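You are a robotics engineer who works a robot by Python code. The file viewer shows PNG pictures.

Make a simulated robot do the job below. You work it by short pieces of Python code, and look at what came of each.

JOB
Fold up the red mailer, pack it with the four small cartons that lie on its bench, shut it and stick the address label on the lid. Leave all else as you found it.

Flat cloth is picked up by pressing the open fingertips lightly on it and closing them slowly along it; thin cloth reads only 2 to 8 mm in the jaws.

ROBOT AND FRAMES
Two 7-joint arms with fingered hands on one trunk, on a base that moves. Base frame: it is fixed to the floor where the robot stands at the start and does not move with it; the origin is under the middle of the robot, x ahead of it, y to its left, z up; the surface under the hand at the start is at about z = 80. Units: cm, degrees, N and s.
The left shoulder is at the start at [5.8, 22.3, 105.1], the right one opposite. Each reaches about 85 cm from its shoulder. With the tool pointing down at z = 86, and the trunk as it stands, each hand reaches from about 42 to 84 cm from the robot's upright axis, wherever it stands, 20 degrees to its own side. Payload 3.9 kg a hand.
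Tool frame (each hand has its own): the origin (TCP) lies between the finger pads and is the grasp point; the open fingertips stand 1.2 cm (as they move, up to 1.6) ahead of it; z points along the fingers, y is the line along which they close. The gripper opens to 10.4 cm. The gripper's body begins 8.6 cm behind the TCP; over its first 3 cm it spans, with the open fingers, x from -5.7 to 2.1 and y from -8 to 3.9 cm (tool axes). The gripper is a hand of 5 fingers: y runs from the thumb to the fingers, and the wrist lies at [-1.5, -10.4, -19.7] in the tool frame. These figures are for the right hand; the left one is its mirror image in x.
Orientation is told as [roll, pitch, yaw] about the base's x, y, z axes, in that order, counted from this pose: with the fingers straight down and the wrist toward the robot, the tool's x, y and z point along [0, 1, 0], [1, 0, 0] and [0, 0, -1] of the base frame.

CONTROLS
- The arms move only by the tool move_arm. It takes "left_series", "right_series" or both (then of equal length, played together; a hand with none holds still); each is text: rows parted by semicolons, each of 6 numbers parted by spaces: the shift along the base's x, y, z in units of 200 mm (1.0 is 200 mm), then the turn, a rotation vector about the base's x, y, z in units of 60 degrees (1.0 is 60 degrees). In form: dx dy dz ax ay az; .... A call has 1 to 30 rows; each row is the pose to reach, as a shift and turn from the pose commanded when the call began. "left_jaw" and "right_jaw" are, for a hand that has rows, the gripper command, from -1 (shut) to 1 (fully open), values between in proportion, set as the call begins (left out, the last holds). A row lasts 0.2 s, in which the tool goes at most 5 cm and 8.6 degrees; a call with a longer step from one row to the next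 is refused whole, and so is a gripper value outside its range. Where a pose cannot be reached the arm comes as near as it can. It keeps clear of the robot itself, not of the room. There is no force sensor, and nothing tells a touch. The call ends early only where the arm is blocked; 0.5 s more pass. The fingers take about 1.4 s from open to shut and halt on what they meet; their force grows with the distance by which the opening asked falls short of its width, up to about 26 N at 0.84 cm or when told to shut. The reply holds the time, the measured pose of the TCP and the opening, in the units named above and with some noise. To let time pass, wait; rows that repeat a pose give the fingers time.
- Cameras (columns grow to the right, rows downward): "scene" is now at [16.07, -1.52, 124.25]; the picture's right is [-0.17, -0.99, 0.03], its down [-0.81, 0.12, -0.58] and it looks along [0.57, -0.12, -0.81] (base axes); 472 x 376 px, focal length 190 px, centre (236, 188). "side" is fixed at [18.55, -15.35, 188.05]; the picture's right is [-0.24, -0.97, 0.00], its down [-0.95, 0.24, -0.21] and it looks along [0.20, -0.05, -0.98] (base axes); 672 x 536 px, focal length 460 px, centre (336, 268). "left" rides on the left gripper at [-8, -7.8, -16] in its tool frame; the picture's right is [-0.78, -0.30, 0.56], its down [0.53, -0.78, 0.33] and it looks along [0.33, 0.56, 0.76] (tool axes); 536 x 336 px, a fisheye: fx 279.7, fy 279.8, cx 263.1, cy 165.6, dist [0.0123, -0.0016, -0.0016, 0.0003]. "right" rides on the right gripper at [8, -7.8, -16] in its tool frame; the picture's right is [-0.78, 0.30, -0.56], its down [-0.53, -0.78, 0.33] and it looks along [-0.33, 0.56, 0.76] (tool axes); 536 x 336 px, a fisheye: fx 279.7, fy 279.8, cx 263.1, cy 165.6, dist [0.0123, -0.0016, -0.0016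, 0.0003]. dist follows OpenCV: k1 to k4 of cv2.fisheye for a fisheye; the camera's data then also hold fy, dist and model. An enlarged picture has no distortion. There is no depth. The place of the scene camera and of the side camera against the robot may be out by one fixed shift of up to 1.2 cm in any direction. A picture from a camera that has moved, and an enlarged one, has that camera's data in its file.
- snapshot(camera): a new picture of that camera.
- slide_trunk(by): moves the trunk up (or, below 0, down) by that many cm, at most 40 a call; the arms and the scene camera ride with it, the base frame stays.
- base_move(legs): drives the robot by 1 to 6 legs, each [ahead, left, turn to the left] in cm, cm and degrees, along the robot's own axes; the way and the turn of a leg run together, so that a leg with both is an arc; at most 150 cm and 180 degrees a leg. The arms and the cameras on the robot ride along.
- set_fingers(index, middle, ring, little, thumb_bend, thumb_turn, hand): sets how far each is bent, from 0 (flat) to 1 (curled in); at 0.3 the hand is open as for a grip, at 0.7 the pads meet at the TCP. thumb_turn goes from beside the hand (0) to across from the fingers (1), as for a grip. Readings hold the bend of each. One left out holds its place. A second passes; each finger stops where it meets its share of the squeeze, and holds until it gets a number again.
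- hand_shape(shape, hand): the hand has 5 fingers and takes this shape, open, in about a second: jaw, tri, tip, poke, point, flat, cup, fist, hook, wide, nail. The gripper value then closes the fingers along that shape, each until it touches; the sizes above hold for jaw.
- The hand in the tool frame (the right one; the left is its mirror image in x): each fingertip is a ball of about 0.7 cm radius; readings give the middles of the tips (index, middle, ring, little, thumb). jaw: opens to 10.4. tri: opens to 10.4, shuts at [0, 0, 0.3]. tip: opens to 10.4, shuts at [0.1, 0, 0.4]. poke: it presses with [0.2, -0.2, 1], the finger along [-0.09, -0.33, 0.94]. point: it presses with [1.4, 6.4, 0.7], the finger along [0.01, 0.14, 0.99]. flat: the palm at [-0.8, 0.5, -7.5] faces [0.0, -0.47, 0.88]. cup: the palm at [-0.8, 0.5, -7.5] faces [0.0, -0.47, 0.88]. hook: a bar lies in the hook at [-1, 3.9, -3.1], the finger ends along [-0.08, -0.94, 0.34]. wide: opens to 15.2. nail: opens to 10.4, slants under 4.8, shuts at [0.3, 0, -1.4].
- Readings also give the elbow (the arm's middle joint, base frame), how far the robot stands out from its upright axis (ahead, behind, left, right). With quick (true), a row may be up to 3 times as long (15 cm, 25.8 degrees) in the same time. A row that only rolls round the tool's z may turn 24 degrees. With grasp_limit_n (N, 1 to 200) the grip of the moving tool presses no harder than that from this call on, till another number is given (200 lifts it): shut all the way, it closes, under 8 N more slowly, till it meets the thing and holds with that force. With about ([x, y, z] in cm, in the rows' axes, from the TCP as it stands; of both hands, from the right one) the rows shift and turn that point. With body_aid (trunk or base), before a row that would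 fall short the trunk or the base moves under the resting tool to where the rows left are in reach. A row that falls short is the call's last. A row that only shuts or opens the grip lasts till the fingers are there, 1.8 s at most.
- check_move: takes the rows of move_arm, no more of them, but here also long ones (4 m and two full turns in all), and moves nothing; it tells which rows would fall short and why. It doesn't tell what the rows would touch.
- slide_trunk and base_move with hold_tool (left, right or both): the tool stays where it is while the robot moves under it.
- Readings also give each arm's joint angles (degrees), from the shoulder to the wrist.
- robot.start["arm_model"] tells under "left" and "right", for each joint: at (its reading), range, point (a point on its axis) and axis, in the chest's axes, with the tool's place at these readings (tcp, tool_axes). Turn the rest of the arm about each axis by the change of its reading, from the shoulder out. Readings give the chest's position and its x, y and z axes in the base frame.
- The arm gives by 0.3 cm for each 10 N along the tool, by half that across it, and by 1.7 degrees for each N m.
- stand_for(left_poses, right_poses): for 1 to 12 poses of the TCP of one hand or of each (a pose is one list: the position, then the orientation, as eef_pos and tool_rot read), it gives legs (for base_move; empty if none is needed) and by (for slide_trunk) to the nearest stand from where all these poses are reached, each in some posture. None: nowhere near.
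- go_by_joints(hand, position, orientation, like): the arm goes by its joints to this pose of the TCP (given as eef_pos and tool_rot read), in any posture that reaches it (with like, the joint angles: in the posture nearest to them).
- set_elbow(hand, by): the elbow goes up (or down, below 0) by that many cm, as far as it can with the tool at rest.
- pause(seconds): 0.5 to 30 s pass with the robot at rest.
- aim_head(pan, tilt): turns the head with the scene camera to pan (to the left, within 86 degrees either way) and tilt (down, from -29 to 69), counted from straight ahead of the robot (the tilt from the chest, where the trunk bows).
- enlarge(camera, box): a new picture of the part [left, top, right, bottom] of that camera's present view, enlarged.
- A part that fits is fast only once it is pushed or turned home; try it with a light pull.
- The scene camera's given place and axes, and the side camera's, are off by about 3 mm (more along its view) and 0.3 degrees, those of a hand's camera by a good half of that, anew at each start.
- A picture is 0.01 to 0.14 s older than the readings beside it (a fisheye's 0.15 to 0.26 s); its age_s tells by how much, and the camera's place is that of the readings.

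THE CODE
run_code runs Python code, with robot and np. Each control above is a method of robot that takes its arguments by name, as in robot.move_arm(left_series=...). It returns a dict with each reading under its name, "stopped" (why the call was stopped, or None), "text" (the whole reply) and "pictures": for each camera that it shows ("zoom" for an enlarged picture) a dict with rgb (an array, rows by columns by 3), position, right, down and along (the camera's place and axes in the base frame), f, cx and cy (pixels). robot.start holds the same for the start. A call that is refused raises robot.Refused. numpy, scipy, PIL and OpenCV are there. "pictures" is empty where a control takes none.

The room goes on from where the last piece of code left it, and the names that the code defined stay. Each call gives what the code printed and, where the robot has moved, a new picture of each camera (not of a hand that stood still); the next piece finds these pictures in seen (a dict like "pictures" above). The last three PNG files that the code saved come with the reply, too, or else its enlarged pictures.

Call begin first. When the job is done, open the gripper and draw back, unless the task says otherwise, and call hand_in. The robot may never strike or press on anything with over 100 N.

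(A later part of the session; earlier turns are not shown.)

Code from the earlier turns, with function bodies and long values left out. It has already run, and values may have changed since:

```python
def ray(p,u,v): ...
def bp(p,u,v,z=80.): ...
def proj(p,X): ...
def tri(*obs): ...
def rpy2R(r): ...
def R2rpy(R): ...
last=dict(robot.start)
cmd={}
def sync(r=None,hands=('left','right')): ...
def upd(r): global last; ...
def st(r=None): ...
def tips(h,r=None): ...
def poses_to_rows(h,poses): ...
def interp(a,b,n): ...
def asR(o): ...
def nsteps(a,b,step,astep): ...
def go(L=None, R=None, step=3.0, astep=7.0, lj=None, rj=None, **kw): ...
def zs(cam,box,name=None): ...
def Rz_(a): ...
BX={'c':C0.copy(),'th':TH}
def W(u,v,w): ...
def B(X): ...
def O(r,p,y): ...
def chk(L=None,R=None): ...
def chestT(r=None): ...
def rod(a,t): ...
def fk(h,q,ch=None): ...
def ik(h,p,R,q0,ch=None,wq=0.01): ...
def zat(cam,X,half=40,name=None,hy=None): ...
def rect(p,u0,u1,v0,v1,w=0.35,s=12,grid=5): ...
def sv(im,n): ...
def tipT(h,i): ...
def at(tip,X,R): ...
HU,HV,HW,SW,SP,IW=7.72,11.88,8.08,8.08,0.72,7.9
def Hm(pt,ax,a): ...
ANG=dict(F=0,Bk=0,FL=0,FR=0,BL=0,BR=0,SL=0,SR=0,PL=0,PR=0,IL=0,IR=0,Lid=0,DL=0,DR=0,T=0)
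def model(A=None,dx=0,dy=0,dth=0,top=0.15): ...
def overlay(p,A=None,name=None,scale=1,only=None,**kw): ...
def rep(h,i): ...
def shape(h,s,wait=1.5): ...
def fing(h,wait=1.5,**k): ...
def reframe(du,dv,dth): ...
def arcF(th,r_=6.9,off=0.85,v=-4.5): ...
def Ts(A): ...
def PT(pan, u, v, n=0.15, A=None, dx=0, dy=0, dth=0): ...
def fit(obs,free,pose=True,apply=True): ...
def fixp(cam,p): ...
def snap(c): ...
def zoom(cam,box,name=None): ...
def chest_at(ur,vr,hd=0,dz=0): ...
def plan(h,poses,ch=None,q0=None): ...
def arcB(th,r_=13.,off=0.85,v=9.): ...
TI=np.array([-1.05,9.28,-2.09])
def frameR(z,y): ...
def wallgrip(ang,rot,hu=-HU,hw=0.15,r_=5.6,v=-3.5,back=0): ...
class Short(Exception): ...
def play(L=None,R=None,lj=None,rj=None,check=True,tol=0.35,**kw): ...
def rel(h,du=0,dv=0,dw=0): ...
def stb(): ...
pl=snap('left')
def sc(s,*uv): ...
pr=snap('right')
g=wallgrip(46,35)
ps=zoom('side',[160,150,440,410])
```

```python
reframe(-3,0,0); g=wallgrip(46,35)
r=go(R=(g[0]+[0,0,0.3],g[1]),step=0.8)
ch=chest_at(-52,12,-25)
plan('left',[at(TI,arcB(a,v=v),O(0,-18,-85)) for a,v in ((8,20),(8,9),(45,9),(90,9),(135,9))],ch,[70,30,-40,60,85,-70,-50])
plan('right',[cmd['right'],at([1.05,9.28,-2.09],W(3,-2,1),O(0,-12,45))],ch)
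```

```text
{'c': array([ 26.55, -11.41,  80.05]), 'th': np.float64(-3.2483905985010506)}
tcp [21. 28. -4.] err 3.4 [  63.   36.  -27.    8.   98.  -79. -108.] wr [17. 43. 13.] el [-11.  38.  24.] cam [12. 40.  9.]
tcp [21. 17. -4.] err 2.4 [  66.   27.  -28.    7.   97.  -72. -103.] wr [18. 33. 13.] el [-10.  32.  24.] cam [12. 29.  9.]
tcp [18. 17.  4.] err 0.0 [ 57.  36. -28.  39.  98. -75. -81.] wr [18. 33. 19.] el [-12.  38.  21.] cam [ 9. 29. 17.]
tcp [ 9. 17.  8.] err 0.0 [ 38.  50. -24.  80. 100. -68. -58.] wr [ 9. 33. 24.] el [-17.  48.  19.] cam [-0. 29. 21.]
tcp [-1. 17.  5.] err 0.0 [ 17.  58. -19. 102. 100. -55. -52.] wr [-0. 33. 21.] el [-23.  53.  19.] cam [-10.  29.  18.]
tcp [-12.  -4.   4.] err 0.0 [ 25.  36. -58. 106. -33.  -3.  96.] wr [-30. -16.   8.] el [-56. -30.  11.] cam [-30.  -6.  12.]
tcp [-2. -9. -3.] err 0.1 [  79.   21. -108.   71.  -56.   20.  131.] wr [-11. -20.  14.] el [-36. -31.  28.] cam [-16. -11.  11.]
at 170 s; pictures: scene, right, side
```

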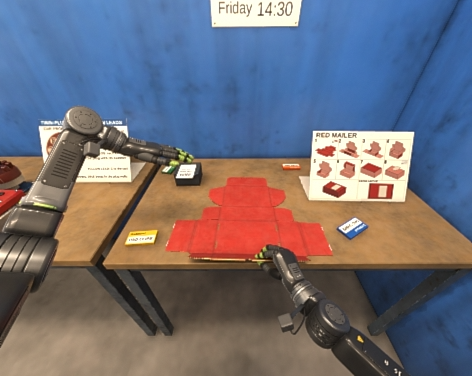

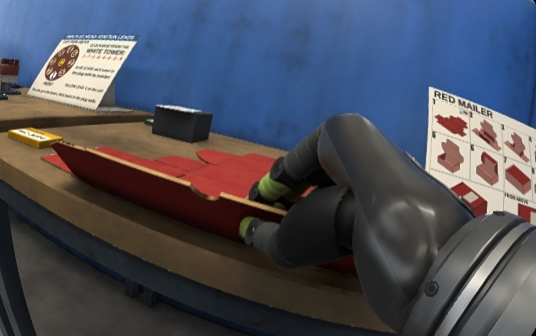

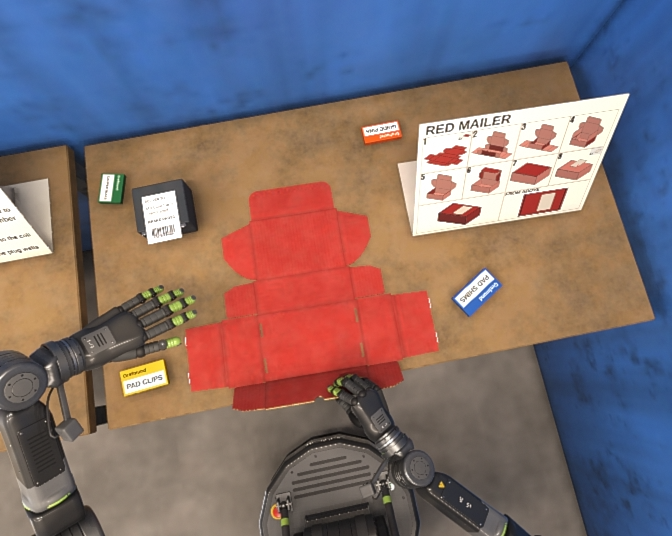

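```python
ch=chest_at(-46,14,-28)
plan('left',[at(TI,arcB(a,v=v),O(0,-18,-85)) for a,v in ((8,20),(8,9),(135,9))],ch,[70,30,-40,60,85,-70,-50])
def base_to(ur,vr,hd,hold=None):
    x,y,h=last['robot x, y, heading']; t=W(ur,vr,0); d=Rz_(-h)@np.array([t[0]-x,t[1]-y,0]); turn=BX['th']+hd-h
    legs=[]
    if np.hypot(d[0],d[1])>0.3: legs.append([float(d[0]),float(d[1]),0])
    if abs(turn)>0.5: legs.append([0,0,float(turn)])
    k=dict(hold_tool=hold) if hold else {}
    r=upd(robot.base_move(legs=legs,**k)); print([l for l in r['text'].split('\n') if 'short' in l or 'bump' in l])
    sync(hands=[h for h in ('left','right') if not(hold in (h,'both'))]); stb()
r=go(L=(W(-8,30,26),O(0,-10,-55)))
base_to(-46,14,-28,'right')
```

```text
tcp [21. 28. -4.] err 0.0 [ 42.  45. -20.  39. 105. -77. -94.] wr [21. 44. 12.] el [-8. 45. 19.] cam [12. 40.  9.]
tcp [21. 17. -4.] err 0.0 [ 44.  37. -25.  45.  99. -68. -83.] wr [21. 33. 12.] el [-8. 41. 17.] cam [12. 29.  9.]
tcp [-1. 17.  5.] err 0.0 [ -2.  49.   2. 117.  86. -61. -42.] wr [-0. 33. 21.] el [-21.  54.  14.] cam [-10.  29.  18.]
[]
left tcp [ 8.9 14.5 26.2] rpy [ -0. -10. -83.] wr [ 9. 28. 44.] el [-6. 45. 23.] q [ 54.  48. -15. 101.  87. -91. -20.]
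right tcp [-11.6  -3.4   4.6] rpy [ 35. -44.   0.] wr [-30. -16.   8.] el [-57. -29.  12.] q [ 18.  42. -54. 113. -36.   0.  97.]
robot [-45.5  14.2  -0. ] hd -27.9 chest z 116.28 t 179.5
at 180 s; pictures: scene, left, side
```

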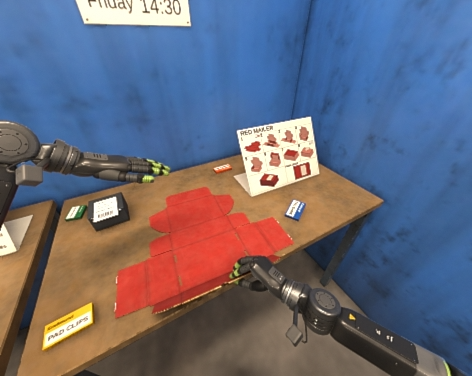

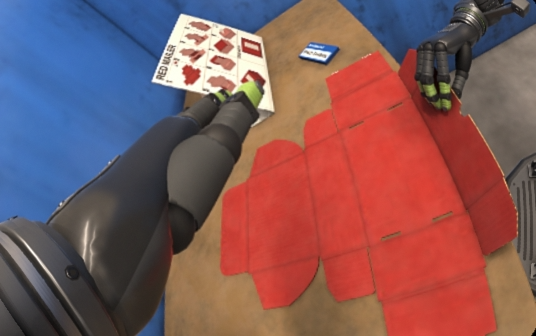

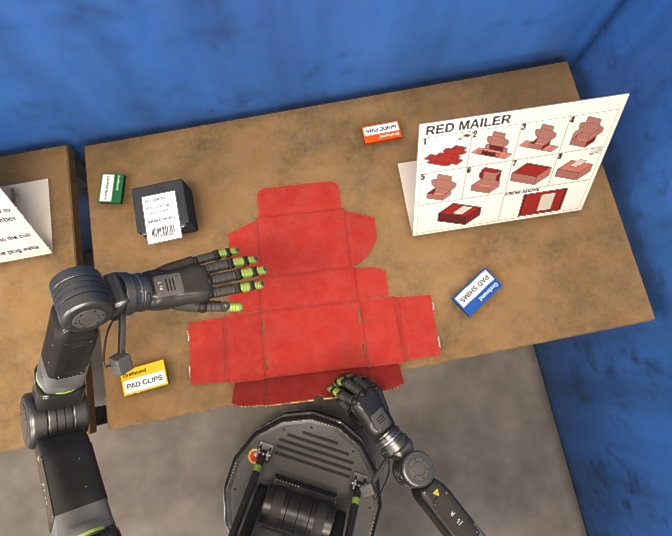

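```python
upd(robot.aim_head(pan=15,tilt=48))
ps=zoom('side',[170,160,450,420]); overlay(ps,{},'b.png',1.0); sv(rect(snap('side'),-25,55,-55,65,s=7,w=0),'c.png')
```

```text
at 181 s; pictures: scene, side, b.png, c.png
```

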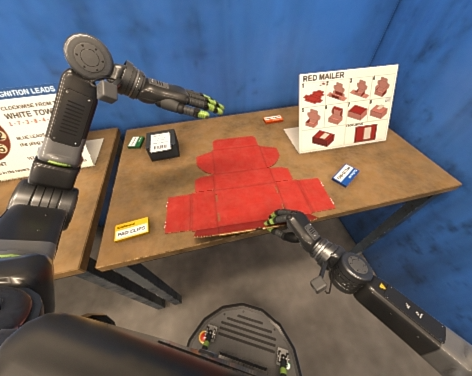

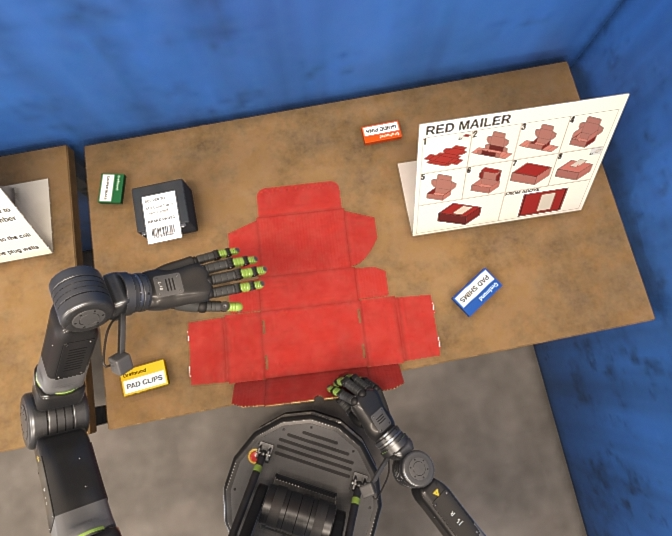

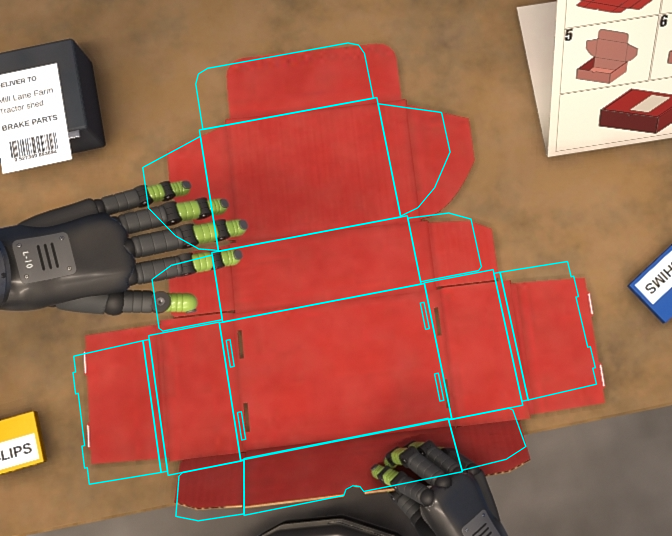

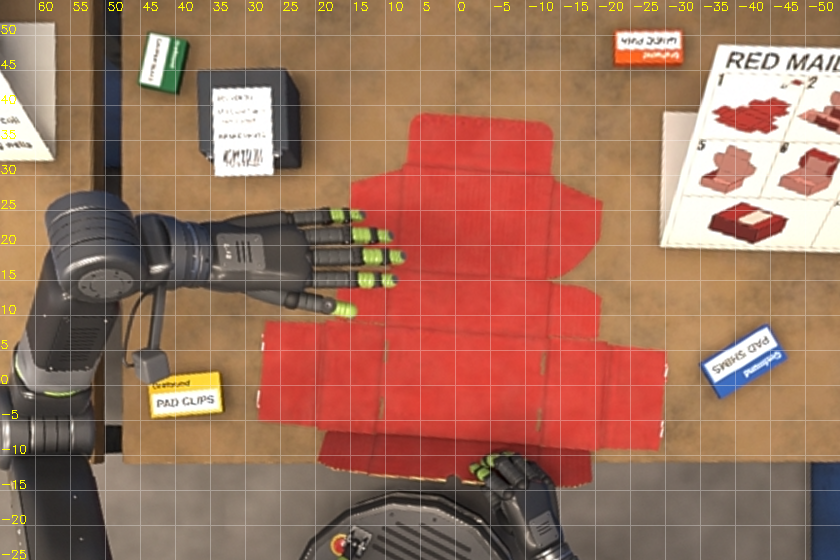

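```python
TI=tipT('left',0); print(TI)
RLf=O(0,-16,-87)
r=go(L=[at(TI,W(17,22,14),RLf),at(TI,W(18,22,3),RLf)]); r=go(L=at(TI,W(18,22,1.5),RLf),step=1); stb(); print(B(tips('left')))
def lifted(k): # k 0..1
    hw=0.15+20*k; beta=np.interp(k,[0,0.15,0.5,1],[0,10,23,38]); return wallgrip(46+beta,35,hw=hw)
r=go(R=[lifted(k) for k in (0.15,0.5,1.0)],step=1.2,astep=3); stb()
```

```text
[-1.17  9.71 -2.45]
left tcp [18.7 30.8 -3.5] rpy [  0. -16. -87.] wr [19. 46. 13.] el [-11.  46.  16.] q [ 34.  44.  -4.  47.  93. -83. -91.]
right tcp [-11.6  -3.4   4.6] rpy [ 35. -44.   0.] wr [-30. -16.   8.] el [-57. -29.  12.] q [ 18.  42. -54. 113. -36.   0.  97.]
robot [-45.5  14.2  -0. ] hd -27.9 chest z 116.28 t 184.6
[[18.   22.15  1.57]
 [20.25 21.29  1.41]
 [22.32 22.29  1.53]
 [24.57 24.82  2.13]
 [14.92 26.43  2.58]]
left tcp [18.8 30.9 -3.5] rpy [  0. -16. -87.] wr [19. 47. 13.] el [-10.  46.  17.] q [ 33.  44.  -4.  47.  93. -83. -91.]
right tcp [-8.3 -3.6 25.9] rpy [35. -6.  0.] wr [-20. -16.  40.] el [-42. -32.  53.] q [ 132.   34. -129.  119.   90.  -11.   71.]
robot [-45.5  14.2  -0. ] hd -27.9 chest z 116.23 t 189.3
at 189 s; pictures: scene, right, left, side
```

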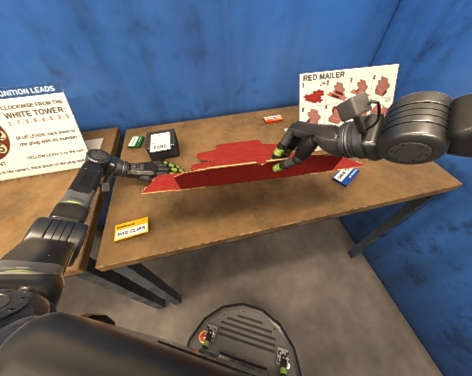

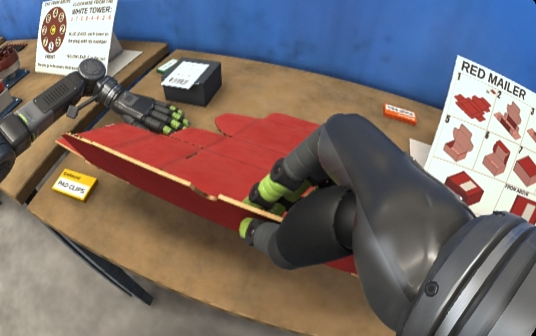

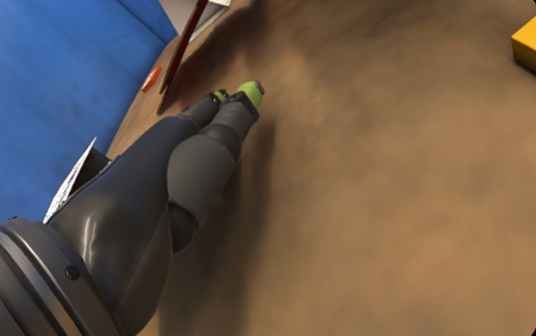

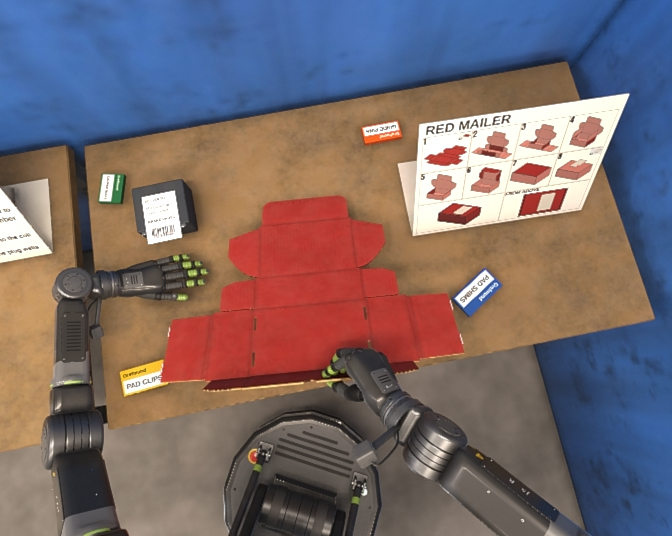

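```python
a=zoom('side',[200,190,310,330],'a.png'); b=zoom('right',[130,85,290,175],'b.png'); c=zoom('left',[120,0,300,130],'c.png')
```

```text
at 189 s; pictures: a.png, b.png, c.png
```

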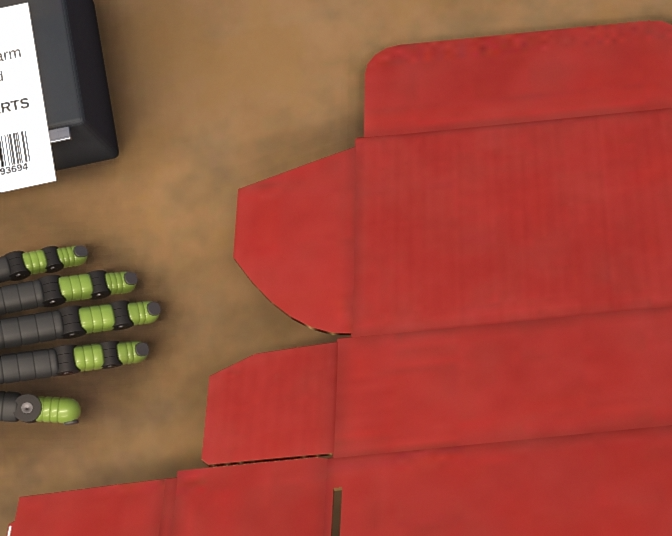

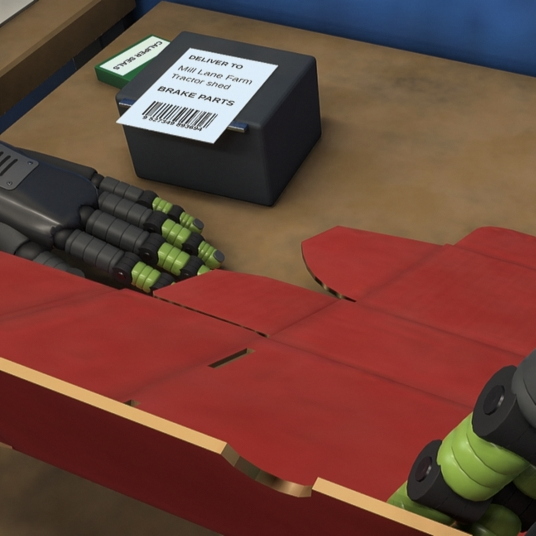

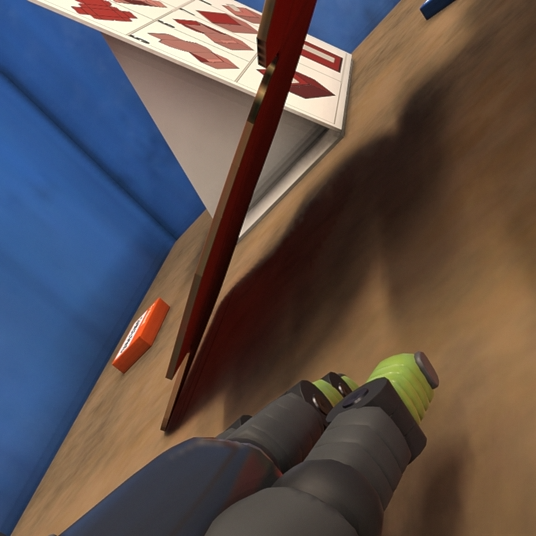

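```python
for n,pa,pb in [('far',(238,189),(339,226)),('near',(234,257),(301,242)),('root',(352,334),(356,301)),('ear',(209,376),(218,269)),('slot',(337,489),(249,350)),('lab1',(55,181),(212,144)),('disp',(118,155),(274,206))]:
    X,e=tri((a,*pa),(b,*pb)); print(n,B(X),e)
```

```text
far [26.   13.89  4.65] [0.07, 0.07]
near [21.21 14.39  6.77] [0.01, 0.01]
root [14.72  7.93  9.36] [0.0, 0.0]
ear [13.77 16.01 10.08] [0.13, 0.13]
slot [ 5.52  9.39 13.97] [0.03, 0.03]
lab1 [27.44 23.8   8.04] [0.07, 0.07]
disp [30.93 21.68  0.82] [0.15, 0.15]
at 189 s; pictures: none, as the robot has not moved
```

```python
def yawed(g,a): return (g[0],Rz_(a)@g[1])
r=go(L=at(TI,W(19,20,1.5),RLf),R=yawed(lifted(1),4.5),astep=0.8)
r=go(L=at(TI,W(19,7,1.5),RLf),step=1.2); stb()
```

```text
left tcp [19.8 15.8 -3.5] rpy [  0. -16. -87.] wr [20. 31. 13.] el [-9. 39. 15.] q [ 41.  32. -11.  51.  84. -74. -79.]
right tcp [-8.2 -3.5 25.9] rpy [35. -6.  4.] wr [-19. -17.  40.] el [-42. -34.  49.] q [ 124.   38. -120.  116.  103.  -18.   51.]
robot [-45.5  14.2  -0. ] hd -27.9 chest z 116.34 t 194.1
at 194 s; pictures: scene, right, left, side
```

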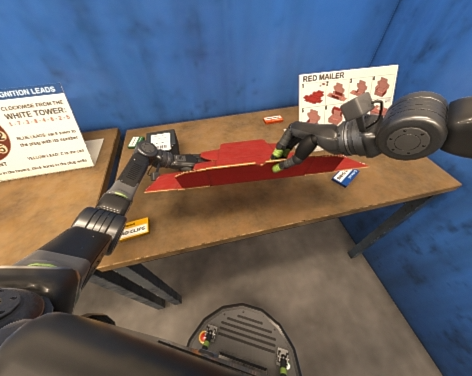

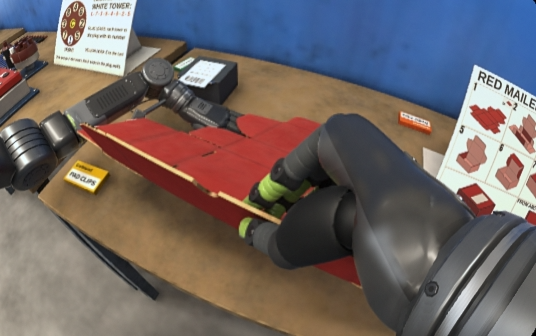

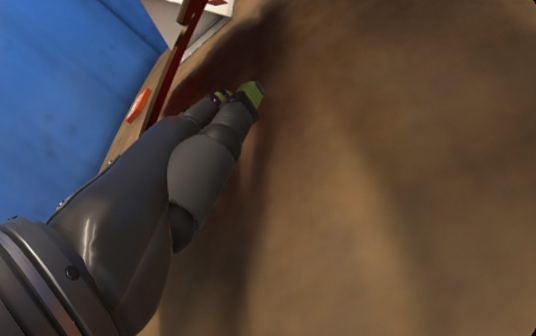

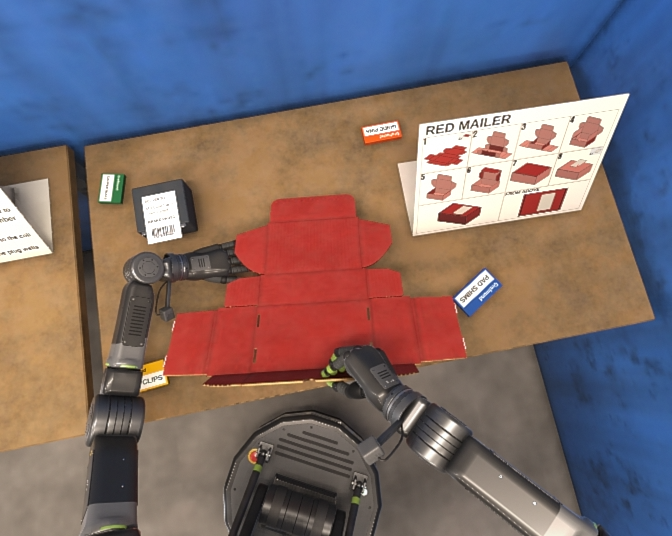

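```python
r=go(R=(None,None),rj=-1,grasp_limit_n=26); upd(robot.pause(seconds=0.5))
g=yawed(lifted(1),8)
r=go(R=(g[0]+Rz_(BX['th'])@np.array([0,-2,0]),g[1]),step=0.5,astep=0.8); print(last['right_fingertips'])
a=zoom('side',[140,160,480,420],'a.png')
```

```text
[[0.67, 0.41, 0.55], [-1.19, 0.39, 0.27], [-2.73, 0.33, -0.17], [-4.18, 0.04, -1.31], [0.05, -0.88, 0.3]]
at 198 s; pictures: scene, right, side, a.png
```

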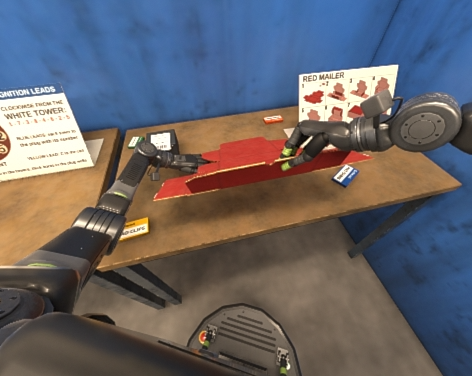

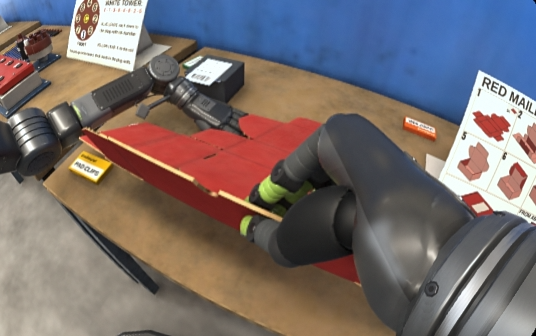

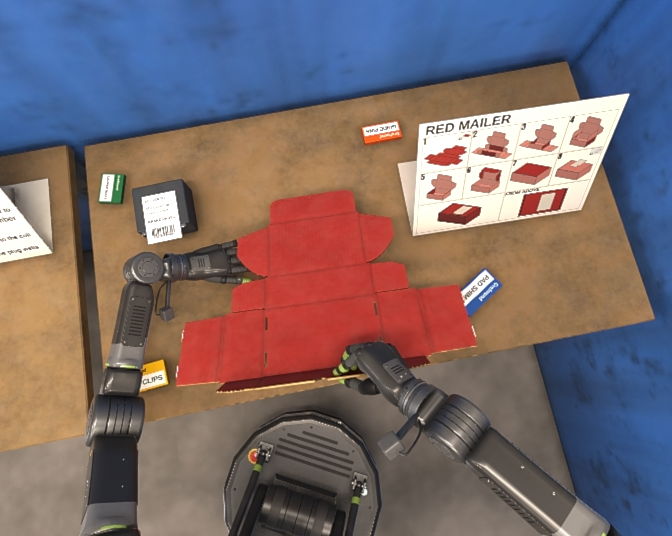

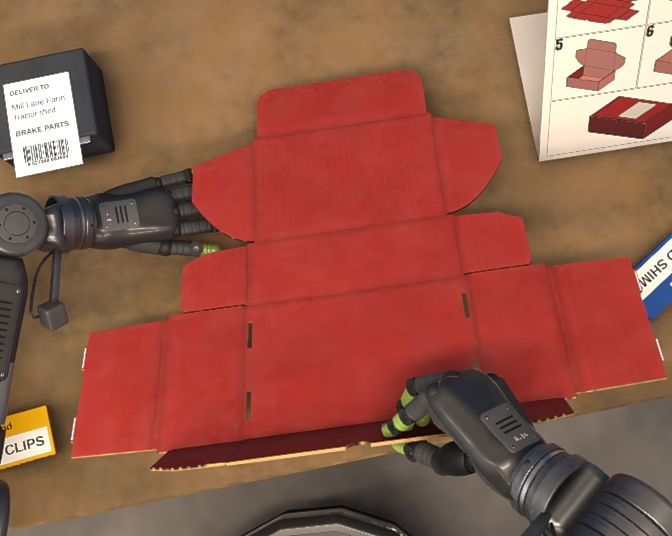

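```python
def low(k): 
    g=yawed(lifted(k),6); return (g[0]+Rz_(BX['th'])@np.array([0,-2,0]),g[1])
r=go(R=[low(k) for k in (0.7,0.5,0.15,0.01)],step=1.2,astep=3); stb(); print(B(tips('left')))
a=zoom('side',[170,160,470,420],'a.png'); b=zoom('scene',[130,110,350,260],'b.png')
```

```text
right off by [-0.28  0.06  0.21] 0.4
left tcp [19.8 15.8 -3.5] rpy [  0. -16. -87.] wr [20. 31. 13.] el [-9. 39. 15.] q [ 41.  32. -13.  51.  85. -73. -79.]
right tcp [-11.8  -5.4   4.6] rpy [ 35. -43.   6.] wr [-28. -20.   9.] el [-55. -32.  16.] q [ 31.  48. -66. 109.  12.   9.  57.]
robot [-45.5  14.2  -0. ] hd -27.9 chest z 116.32 t 202.5
[[19.05  7.13  1.56]
 [21.38  6.28  1.28]
 [23.52  7.34  1.59]
 [25.65  9.82  2.11]
 [15.97 11.42  2.57]]
at 202 s; pictures: scene, right, side, a.png, b.png
```

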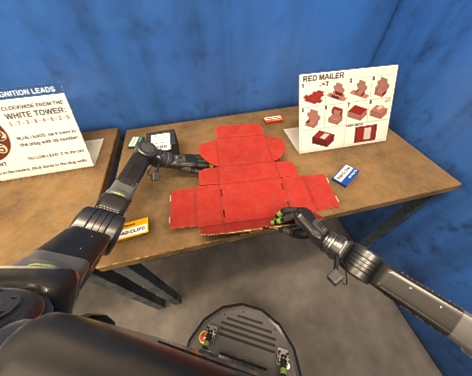

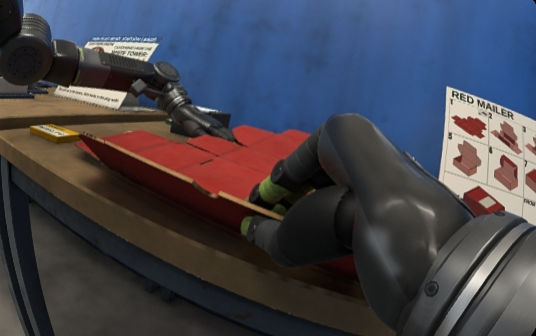

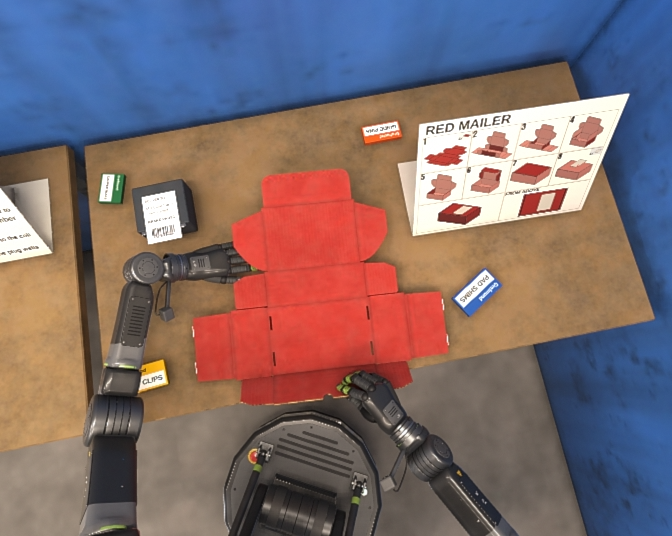

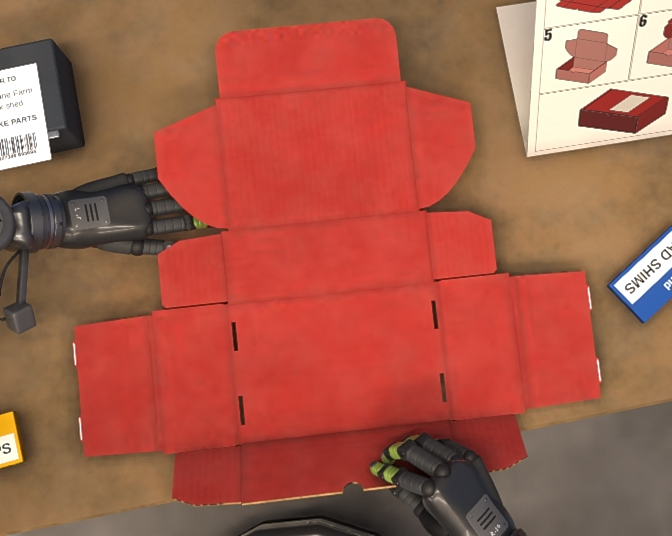

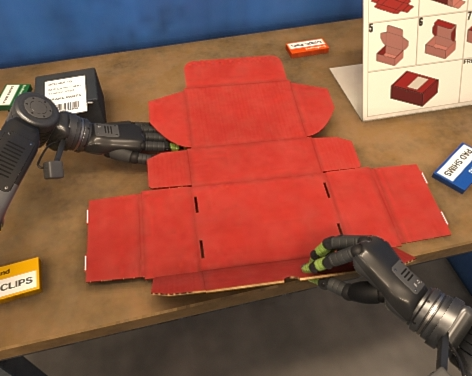

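```python
r=go(R=(None,None),rj=-0.2); upd(robot.pause(seconds=0.5))
p,R_=cmd['right']
r=go(R=(p-R_[:,2]*8,None),step=1.5)
r=go(R=(W(-14,-14,16),O(0,-15,40)))
shape('right','flat',2)
pr=snap('right'); ps=zoom('side',[170,160,470,420]); overlay(ps,dict(Bk=10),'a.png'); overlay(pr,dict(Bk=10),'b.png',1.3); stb()
```

```text
right off by [-0.28  0.06  0.21] 0.3
right flat [0.01, 0.0, 0.0, 0.0, 0.71, 0.0] [[1.11, 9.39, -2.08], [-1.17, 10.61, -1.92], [-3.25, 9.75, -2.43], [-5.39, 7.55, -3.53], [4.13, 5.64, -4.7]]
left tcp [19.8 15.8 -3.5] rpy [  0. -16. -87.] wr [20. 31. 13.] el [-9. 39. 15.] q [ 41.  32. -13.  51.  85. -73. -79.]
right tcp [-14.1 -13.9  16.2] rpy [ -0. -15.  40.] wr [-25. -25.  33.] el [-47. -36.  49.] q [ 131.   45. -146.  120.  -15.    8.  111.]
robot [-45.5  14.2  -0. ] hd -27.9 chest z 116.33 t 211.3
at 211 s; pictures: scene, right, side, a.png, b.png
```

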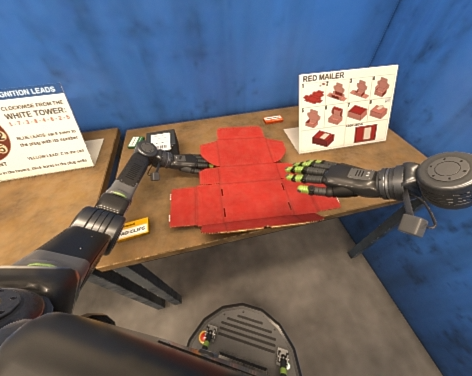

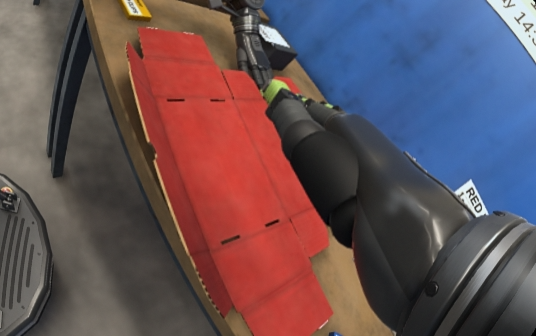

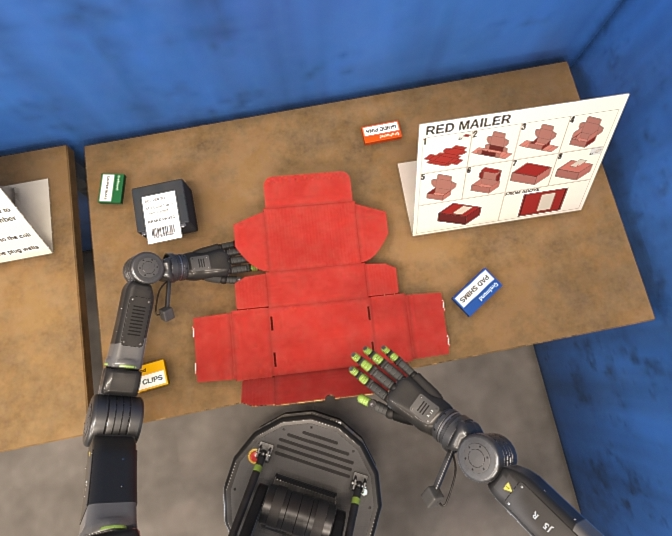

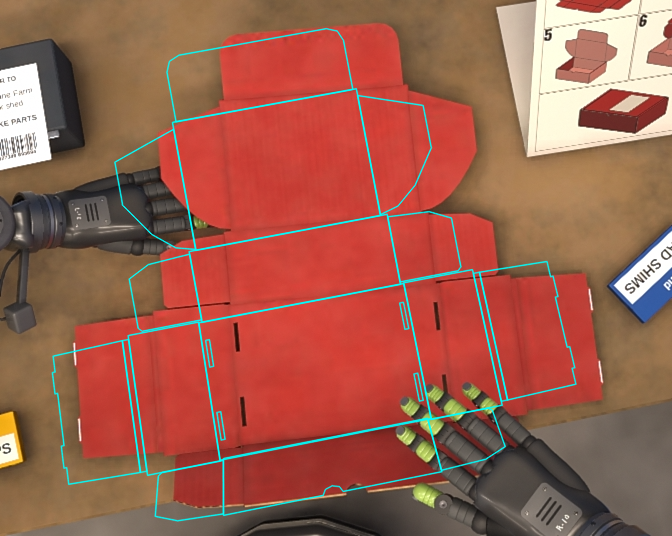

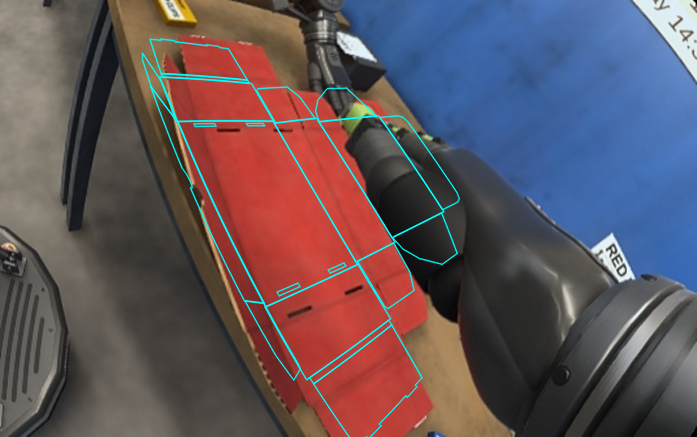

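```python
fit([(ps,'bL',(237,336)),(ps,'fL',(243,411)),(ps,'bR',(437,316)),(ps,('IR',7.1,-28.6),(586,273)),(ps,('IR',-7.1,-28.6),(602,400)),(ps,('IL',-7.1,28.6),(84,458)),(ps,('IL',7.1,28.6),(77,326))],[])
r=upd(robot.set_elbow(hand='right',by=-18)); stb()
TMr=tipT('right',1); Rp=O(0,-10,45)
r=go(R=[at(TMr,W(2,0,10),Rp),at(TMr,W(4,3,4),Rp)]); r=go(R=at(TMr,W(4,3,-0.3),Rp),step=0.6); stb(); print(B(tips('right')))
pr=snap('right'); ps=zoom('side',[170,160,470,420]); overlay(ps,dict(Bk=12),'a.png')
```

```text
{'dx': 0.25, 'dy': -3.01, 'dth': -4.85} res [0.17 0.09 0.35 0.58 0.18 0.6  0.69]
{'c': array([ 26.62, -14.43,  80.05]), 'th': np.float64(-8.097354897690064)}
left tcp [17.9 20.4 -3.5] rpy [  0. -16. -82.] wr [17. 36. 13.] el [-12.  41.  15.] q [ 41.  32. -13.  51.  85. -73. -80.]
right tcp [-13.4 -12.2  16.1] rpy [ -0. -15.  45.] wr [-23. -24.  33.] el [-49. -40.  32.] q [ 78.  60. -80. 120. -88.  41. 168.]
robot [-47.   13.2  -0. ] hd -23.0 chest z 116.44 t 213.9
right off by [ 0.21 -0.04  0.5 ] 1.3
left tcp [17.8 20.4 -3.5] rpy [  1. -16. -82.] wr [17. 36. 12.] el [-13.  41.  15.] q [ 41.  32. -13.  51.  84. -73. -79.]
right tcp [-3.8 -3.4 -3.5] rpy [ -0. -11.  45.] wr [-13. -14.  14.] el [-38. -31.  19.] q [  56.   29.  -79.   91. -112.   35.  167.]
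robot [-47.   13.2  -0. ] hd -23.0 chest z 116.13 t 219.0
[[ 1.8   3.73  0.74]
 [ 4.2   3.    0.76]
 [ 4.96  0.67  0.82]
 [ 4.79 -2.46  1.42]
 [-3.41  2.82  2.18]]
at 219 s; pictures: scene, right, left, side, a.png
```

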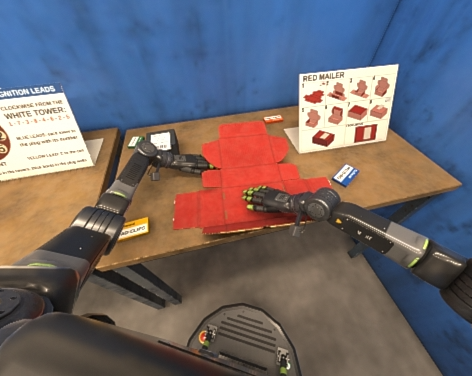

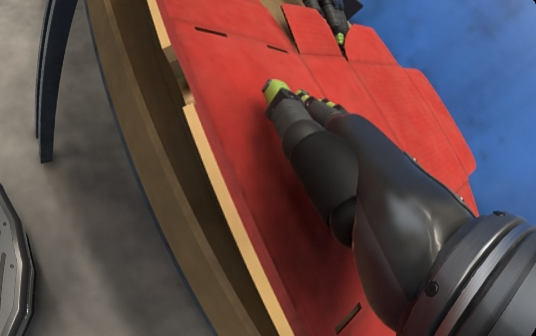

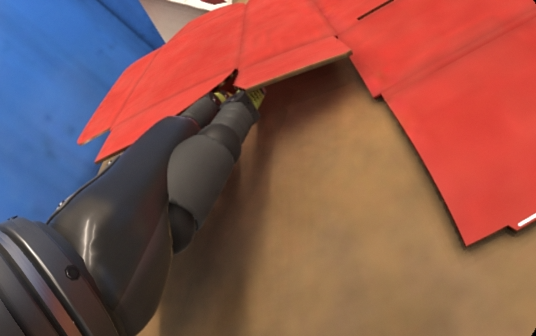

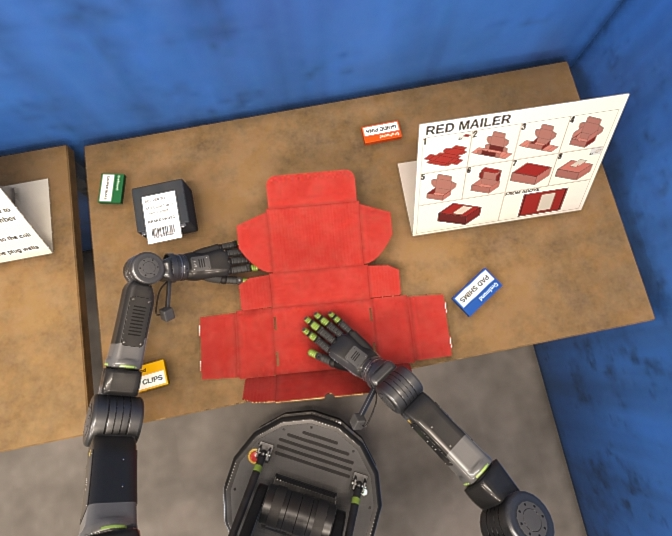

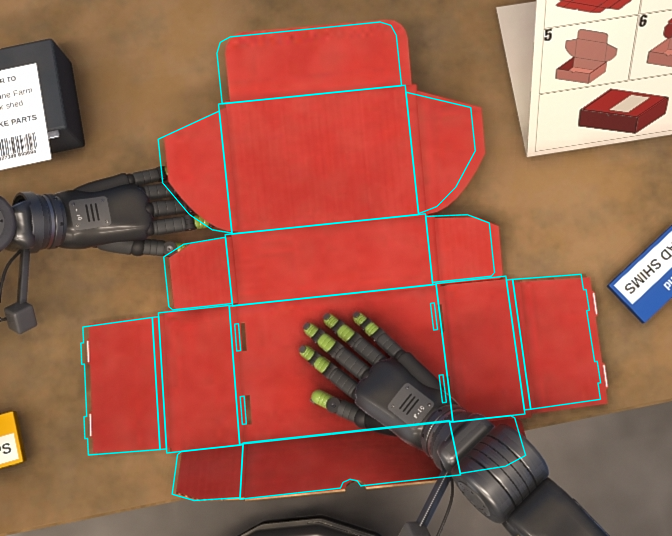

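```python
reframe(0,-0.55,-0.3)
TT=tipT('left',4); print(TT, B(tips('left')))
def pushB(th,yaw,v=9.3,r_=9.8): return at(TT,arcB(th,r_=r_,off=0.95,v=v),O(0,-16,yaw))
r=go(L=[at(TT,W(15.5,15.5,2.7),O(0,-16,-78)),at(TT,W(17.0,9.3,2.8),O(0,-16,-78))],step=0.8); stb()
r=go(L=[pushB(a,y) for a,y in ((25,-78),(35,-79),(45,-82),(60,-87))],step=0.8); stb(); print(B(tips('left')[4]),B(tips('right')[1]))
ps=zoom('side',[170,160,470,420]); overlay(ps,dict(Bk=60),'a.png')
```

```text
{'c': array([ 26.55, -14.97,  80.05]), 'th': np.float64(-8.397354897690064)}
[-4.1   5.65 -4.69] [[17.67 12.47  1.2 ]
 [20.01 11.88  0.77]
 [21.96 12.91  1.29]
 [24.04 15.55  2.03]
 [14.17 16.36  2.47]]
left tcp [20.2 14.4 -3.3] rpy [  0. -16. -78.] wr [18. 30. 13.] el [-11.  37.  16.] q [ 47.  25. -16.  44.  79. -67. -75.]
right tcp [-3.8 -2.8 -3.4] rpy [ -0. -12.  45.] wr [-13. -14.  14.] el [-38. -31.  19.] q [  56.   30.  -78.   91. -112.   35.  167.]
robot [-47.1  13.5  -0. ] hd -22.7 chest z 116.12 t 221.7
left tcp [17.6 13.8  2.1] rpy [ -0. -16. -87.] wr [18. 29. 18.] el [-11.  38.  17.] q [ 47.  28. -17.  55.  81. -76. -70.]
right tcp [-3.8 -2.8 -3.4] rpy [ -0. -12.  45.] wr [-13. -14.  14.] el [-38. -31.  19.] q [  56.   30.  -78.   91. -112.   35.  167.]
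robot [-47.1  13.5  -0. ] hd -22.7 chest z 116.13 t 224.1
[13.77  9.42  8.12] [3.98 3.34 0.65]
at 224 s; pictures: scene, left, side, a.png
```

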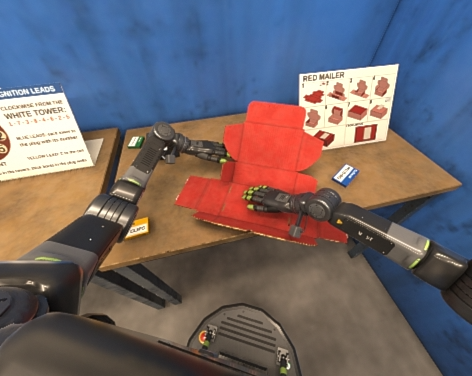

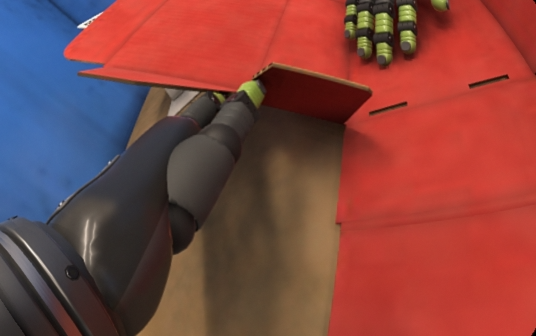

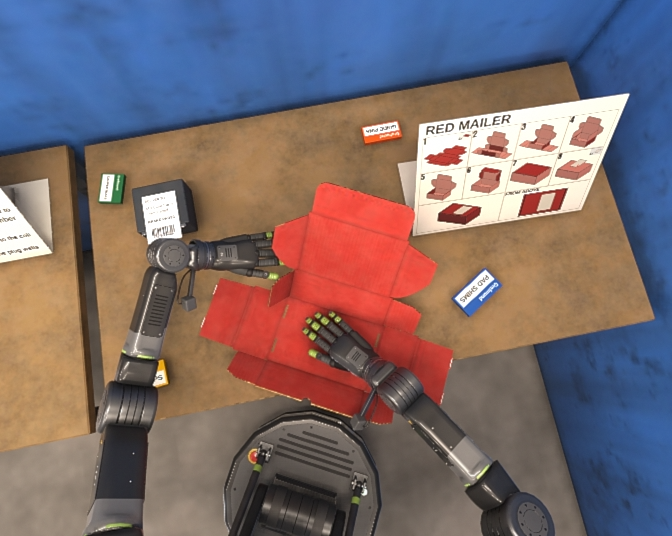

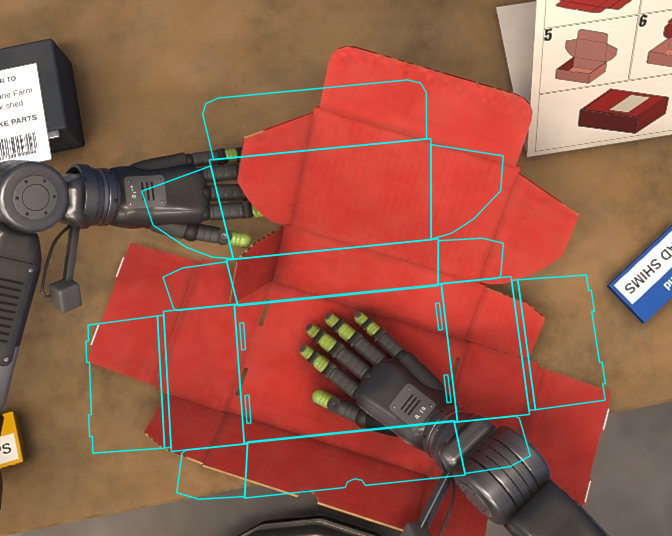

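```python
reframe(-2,-1,-22); ANG['Bk']=35; ANG['BL']=70
psc=zoom('scene',[160,90,360,260],'b.png')
fit([(ps,'bL',(263,316)),(ps,'fL',(242,381)),(ps,'bR',(456,366)),(ps,('IR',7.1,-28.6),(609,402)),(ps,('IL',-7.1,28.6),(89,357)),(ps,('IL',7.1,28.6),(131,243)),(ps,('Lid',30.8,10.72),(315,110)),(ps,('Lid',30.8,-10.72),(521,171)),(ps,('DR',27.5,-17.95),(578,213))],['Bk'])
overlay(ps,{},'a.png'); overlay(psc,{},'b.png',1.5); overlay(snap('left'),{},'c.png',1.3); stb()
```

```text
{'c': array([ 24.42, -15.67,  80.05]), 'th': np.float64(-30.397354897690064)}
{'Bk': 45.19, 'dx': 0.02, 'dy': 0.86, 'dth': -1.36} res [0.48 0.07 0.79 0.96 0.45 0.1  0.16 0.13 0.59]
{'c': array([ 24.87, -14.94,  80.05]), 'th': np.float64(-31.759047151173135)}
left tcp [12.1 20.5  2.1] rpy [  0. -16. -63.] wr [ 6. 35. 18.] el [-24.  32.  17.] q [ 47.  28. -17.  55.  81. -76. -70.]
right tcp [-0.9 -3.2 -3.4] rpy [ -0. -12.  68.] wr [ -5. -17.  14.] el [-21. -43.  19.] q [  56.   30.  -78.   91. -112.   35.  167.]
robot [-47.2  -5.4  -0. ] hd 0.7 chest z 116.13 t 224.1
at 224 s; pictures: a.png, b.png, c.png
```

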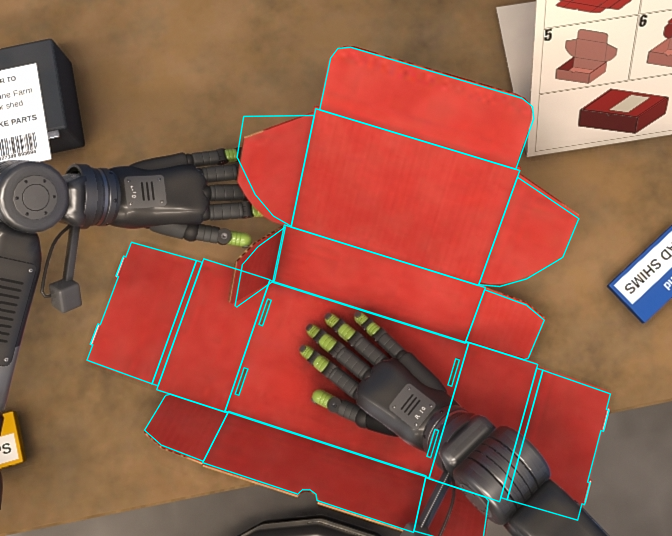

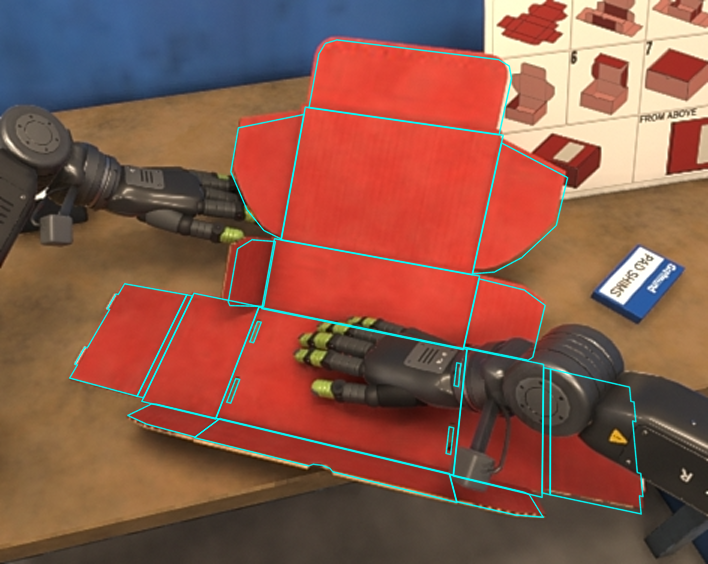

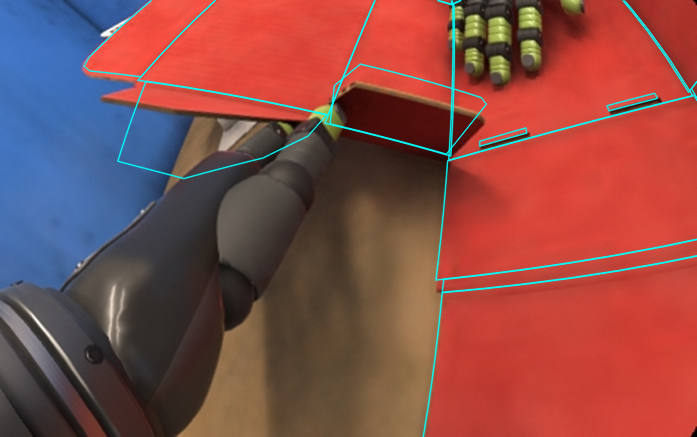

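```python
print(B(tips('left')),B(tips('right')))
r=go(R=rel('right',0,0,-1.3),step=0.3); print(B(tips('right')),last['right_bend'])
TI=tipT('left',0); X=B(tips('left')[0]); r0=np.hypot(X[0]-HU,X[2]); a0=np.degrees(np.arctan2(X[2],X[0]-HU)); print(r0,a0)
def pI(a,yaw,r_=r0,v=X[1]): return at(TI,W(HU+r_*np.cos(np.radians(a)),v,r_*np.sin(np.radians(a))),O(0,-16,yaw))
r=go(L=[pI(a0+10,-67),pI(a0+20,-72)],step=0.6,astep=2); stb()
ps=zoom('side',[170,160,470,420]); overlay(ps,dict(Bk=63),'a.png')
```

```text
[[14.96 12.31  7.04]
 [17.25 12.57  6.47]
 [18.98 14.14  7.11]
 [19.9  17.35  7.68]
 [10.34 14.96  8.12]] [[ 1.26  5.57  1.04]
 [ 3.77  5.49  0.65]
 [ 5.54  3.91  1.09]
 [ 6.57  0.91  1.64]
 [-3.05  2.52  2.36]]
right off by [0.41 0.25 1.35] 3.8
[[ 1.54  5.58  0.83]
 [ 3.93  5.84  0.72]
 [ 5.7   4.01  0.72]
 [ 6.69  1.    1.28]
 [-2.94  2.57  1.89]] [0.0, 0.0, 0.0, 0.0, 0.71, 0.0]
9.970571077977093 45.06915914840527
left tcp [10.4 20.8  4.2] rpy [  0. -16. -72.] wr [ 7. 36. 20.] el [-23.  32.  18.] q [ 50.  29. -17.  54.  84. -84. -75.]
right tcp [-0.8 -3.  -4.1] rpy [ -0. -14.  68.] wr [ -5. -17.  13.] el [-22. -42.  18.] q [  55.   30.  -78.   90. -111.   32.  164.]
robot [-47.2  -5.4  -0. ] hd 0.7 chest z 116.29 t 227.7
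at 228 s; pictures: scene, right, left, side, a.png
```

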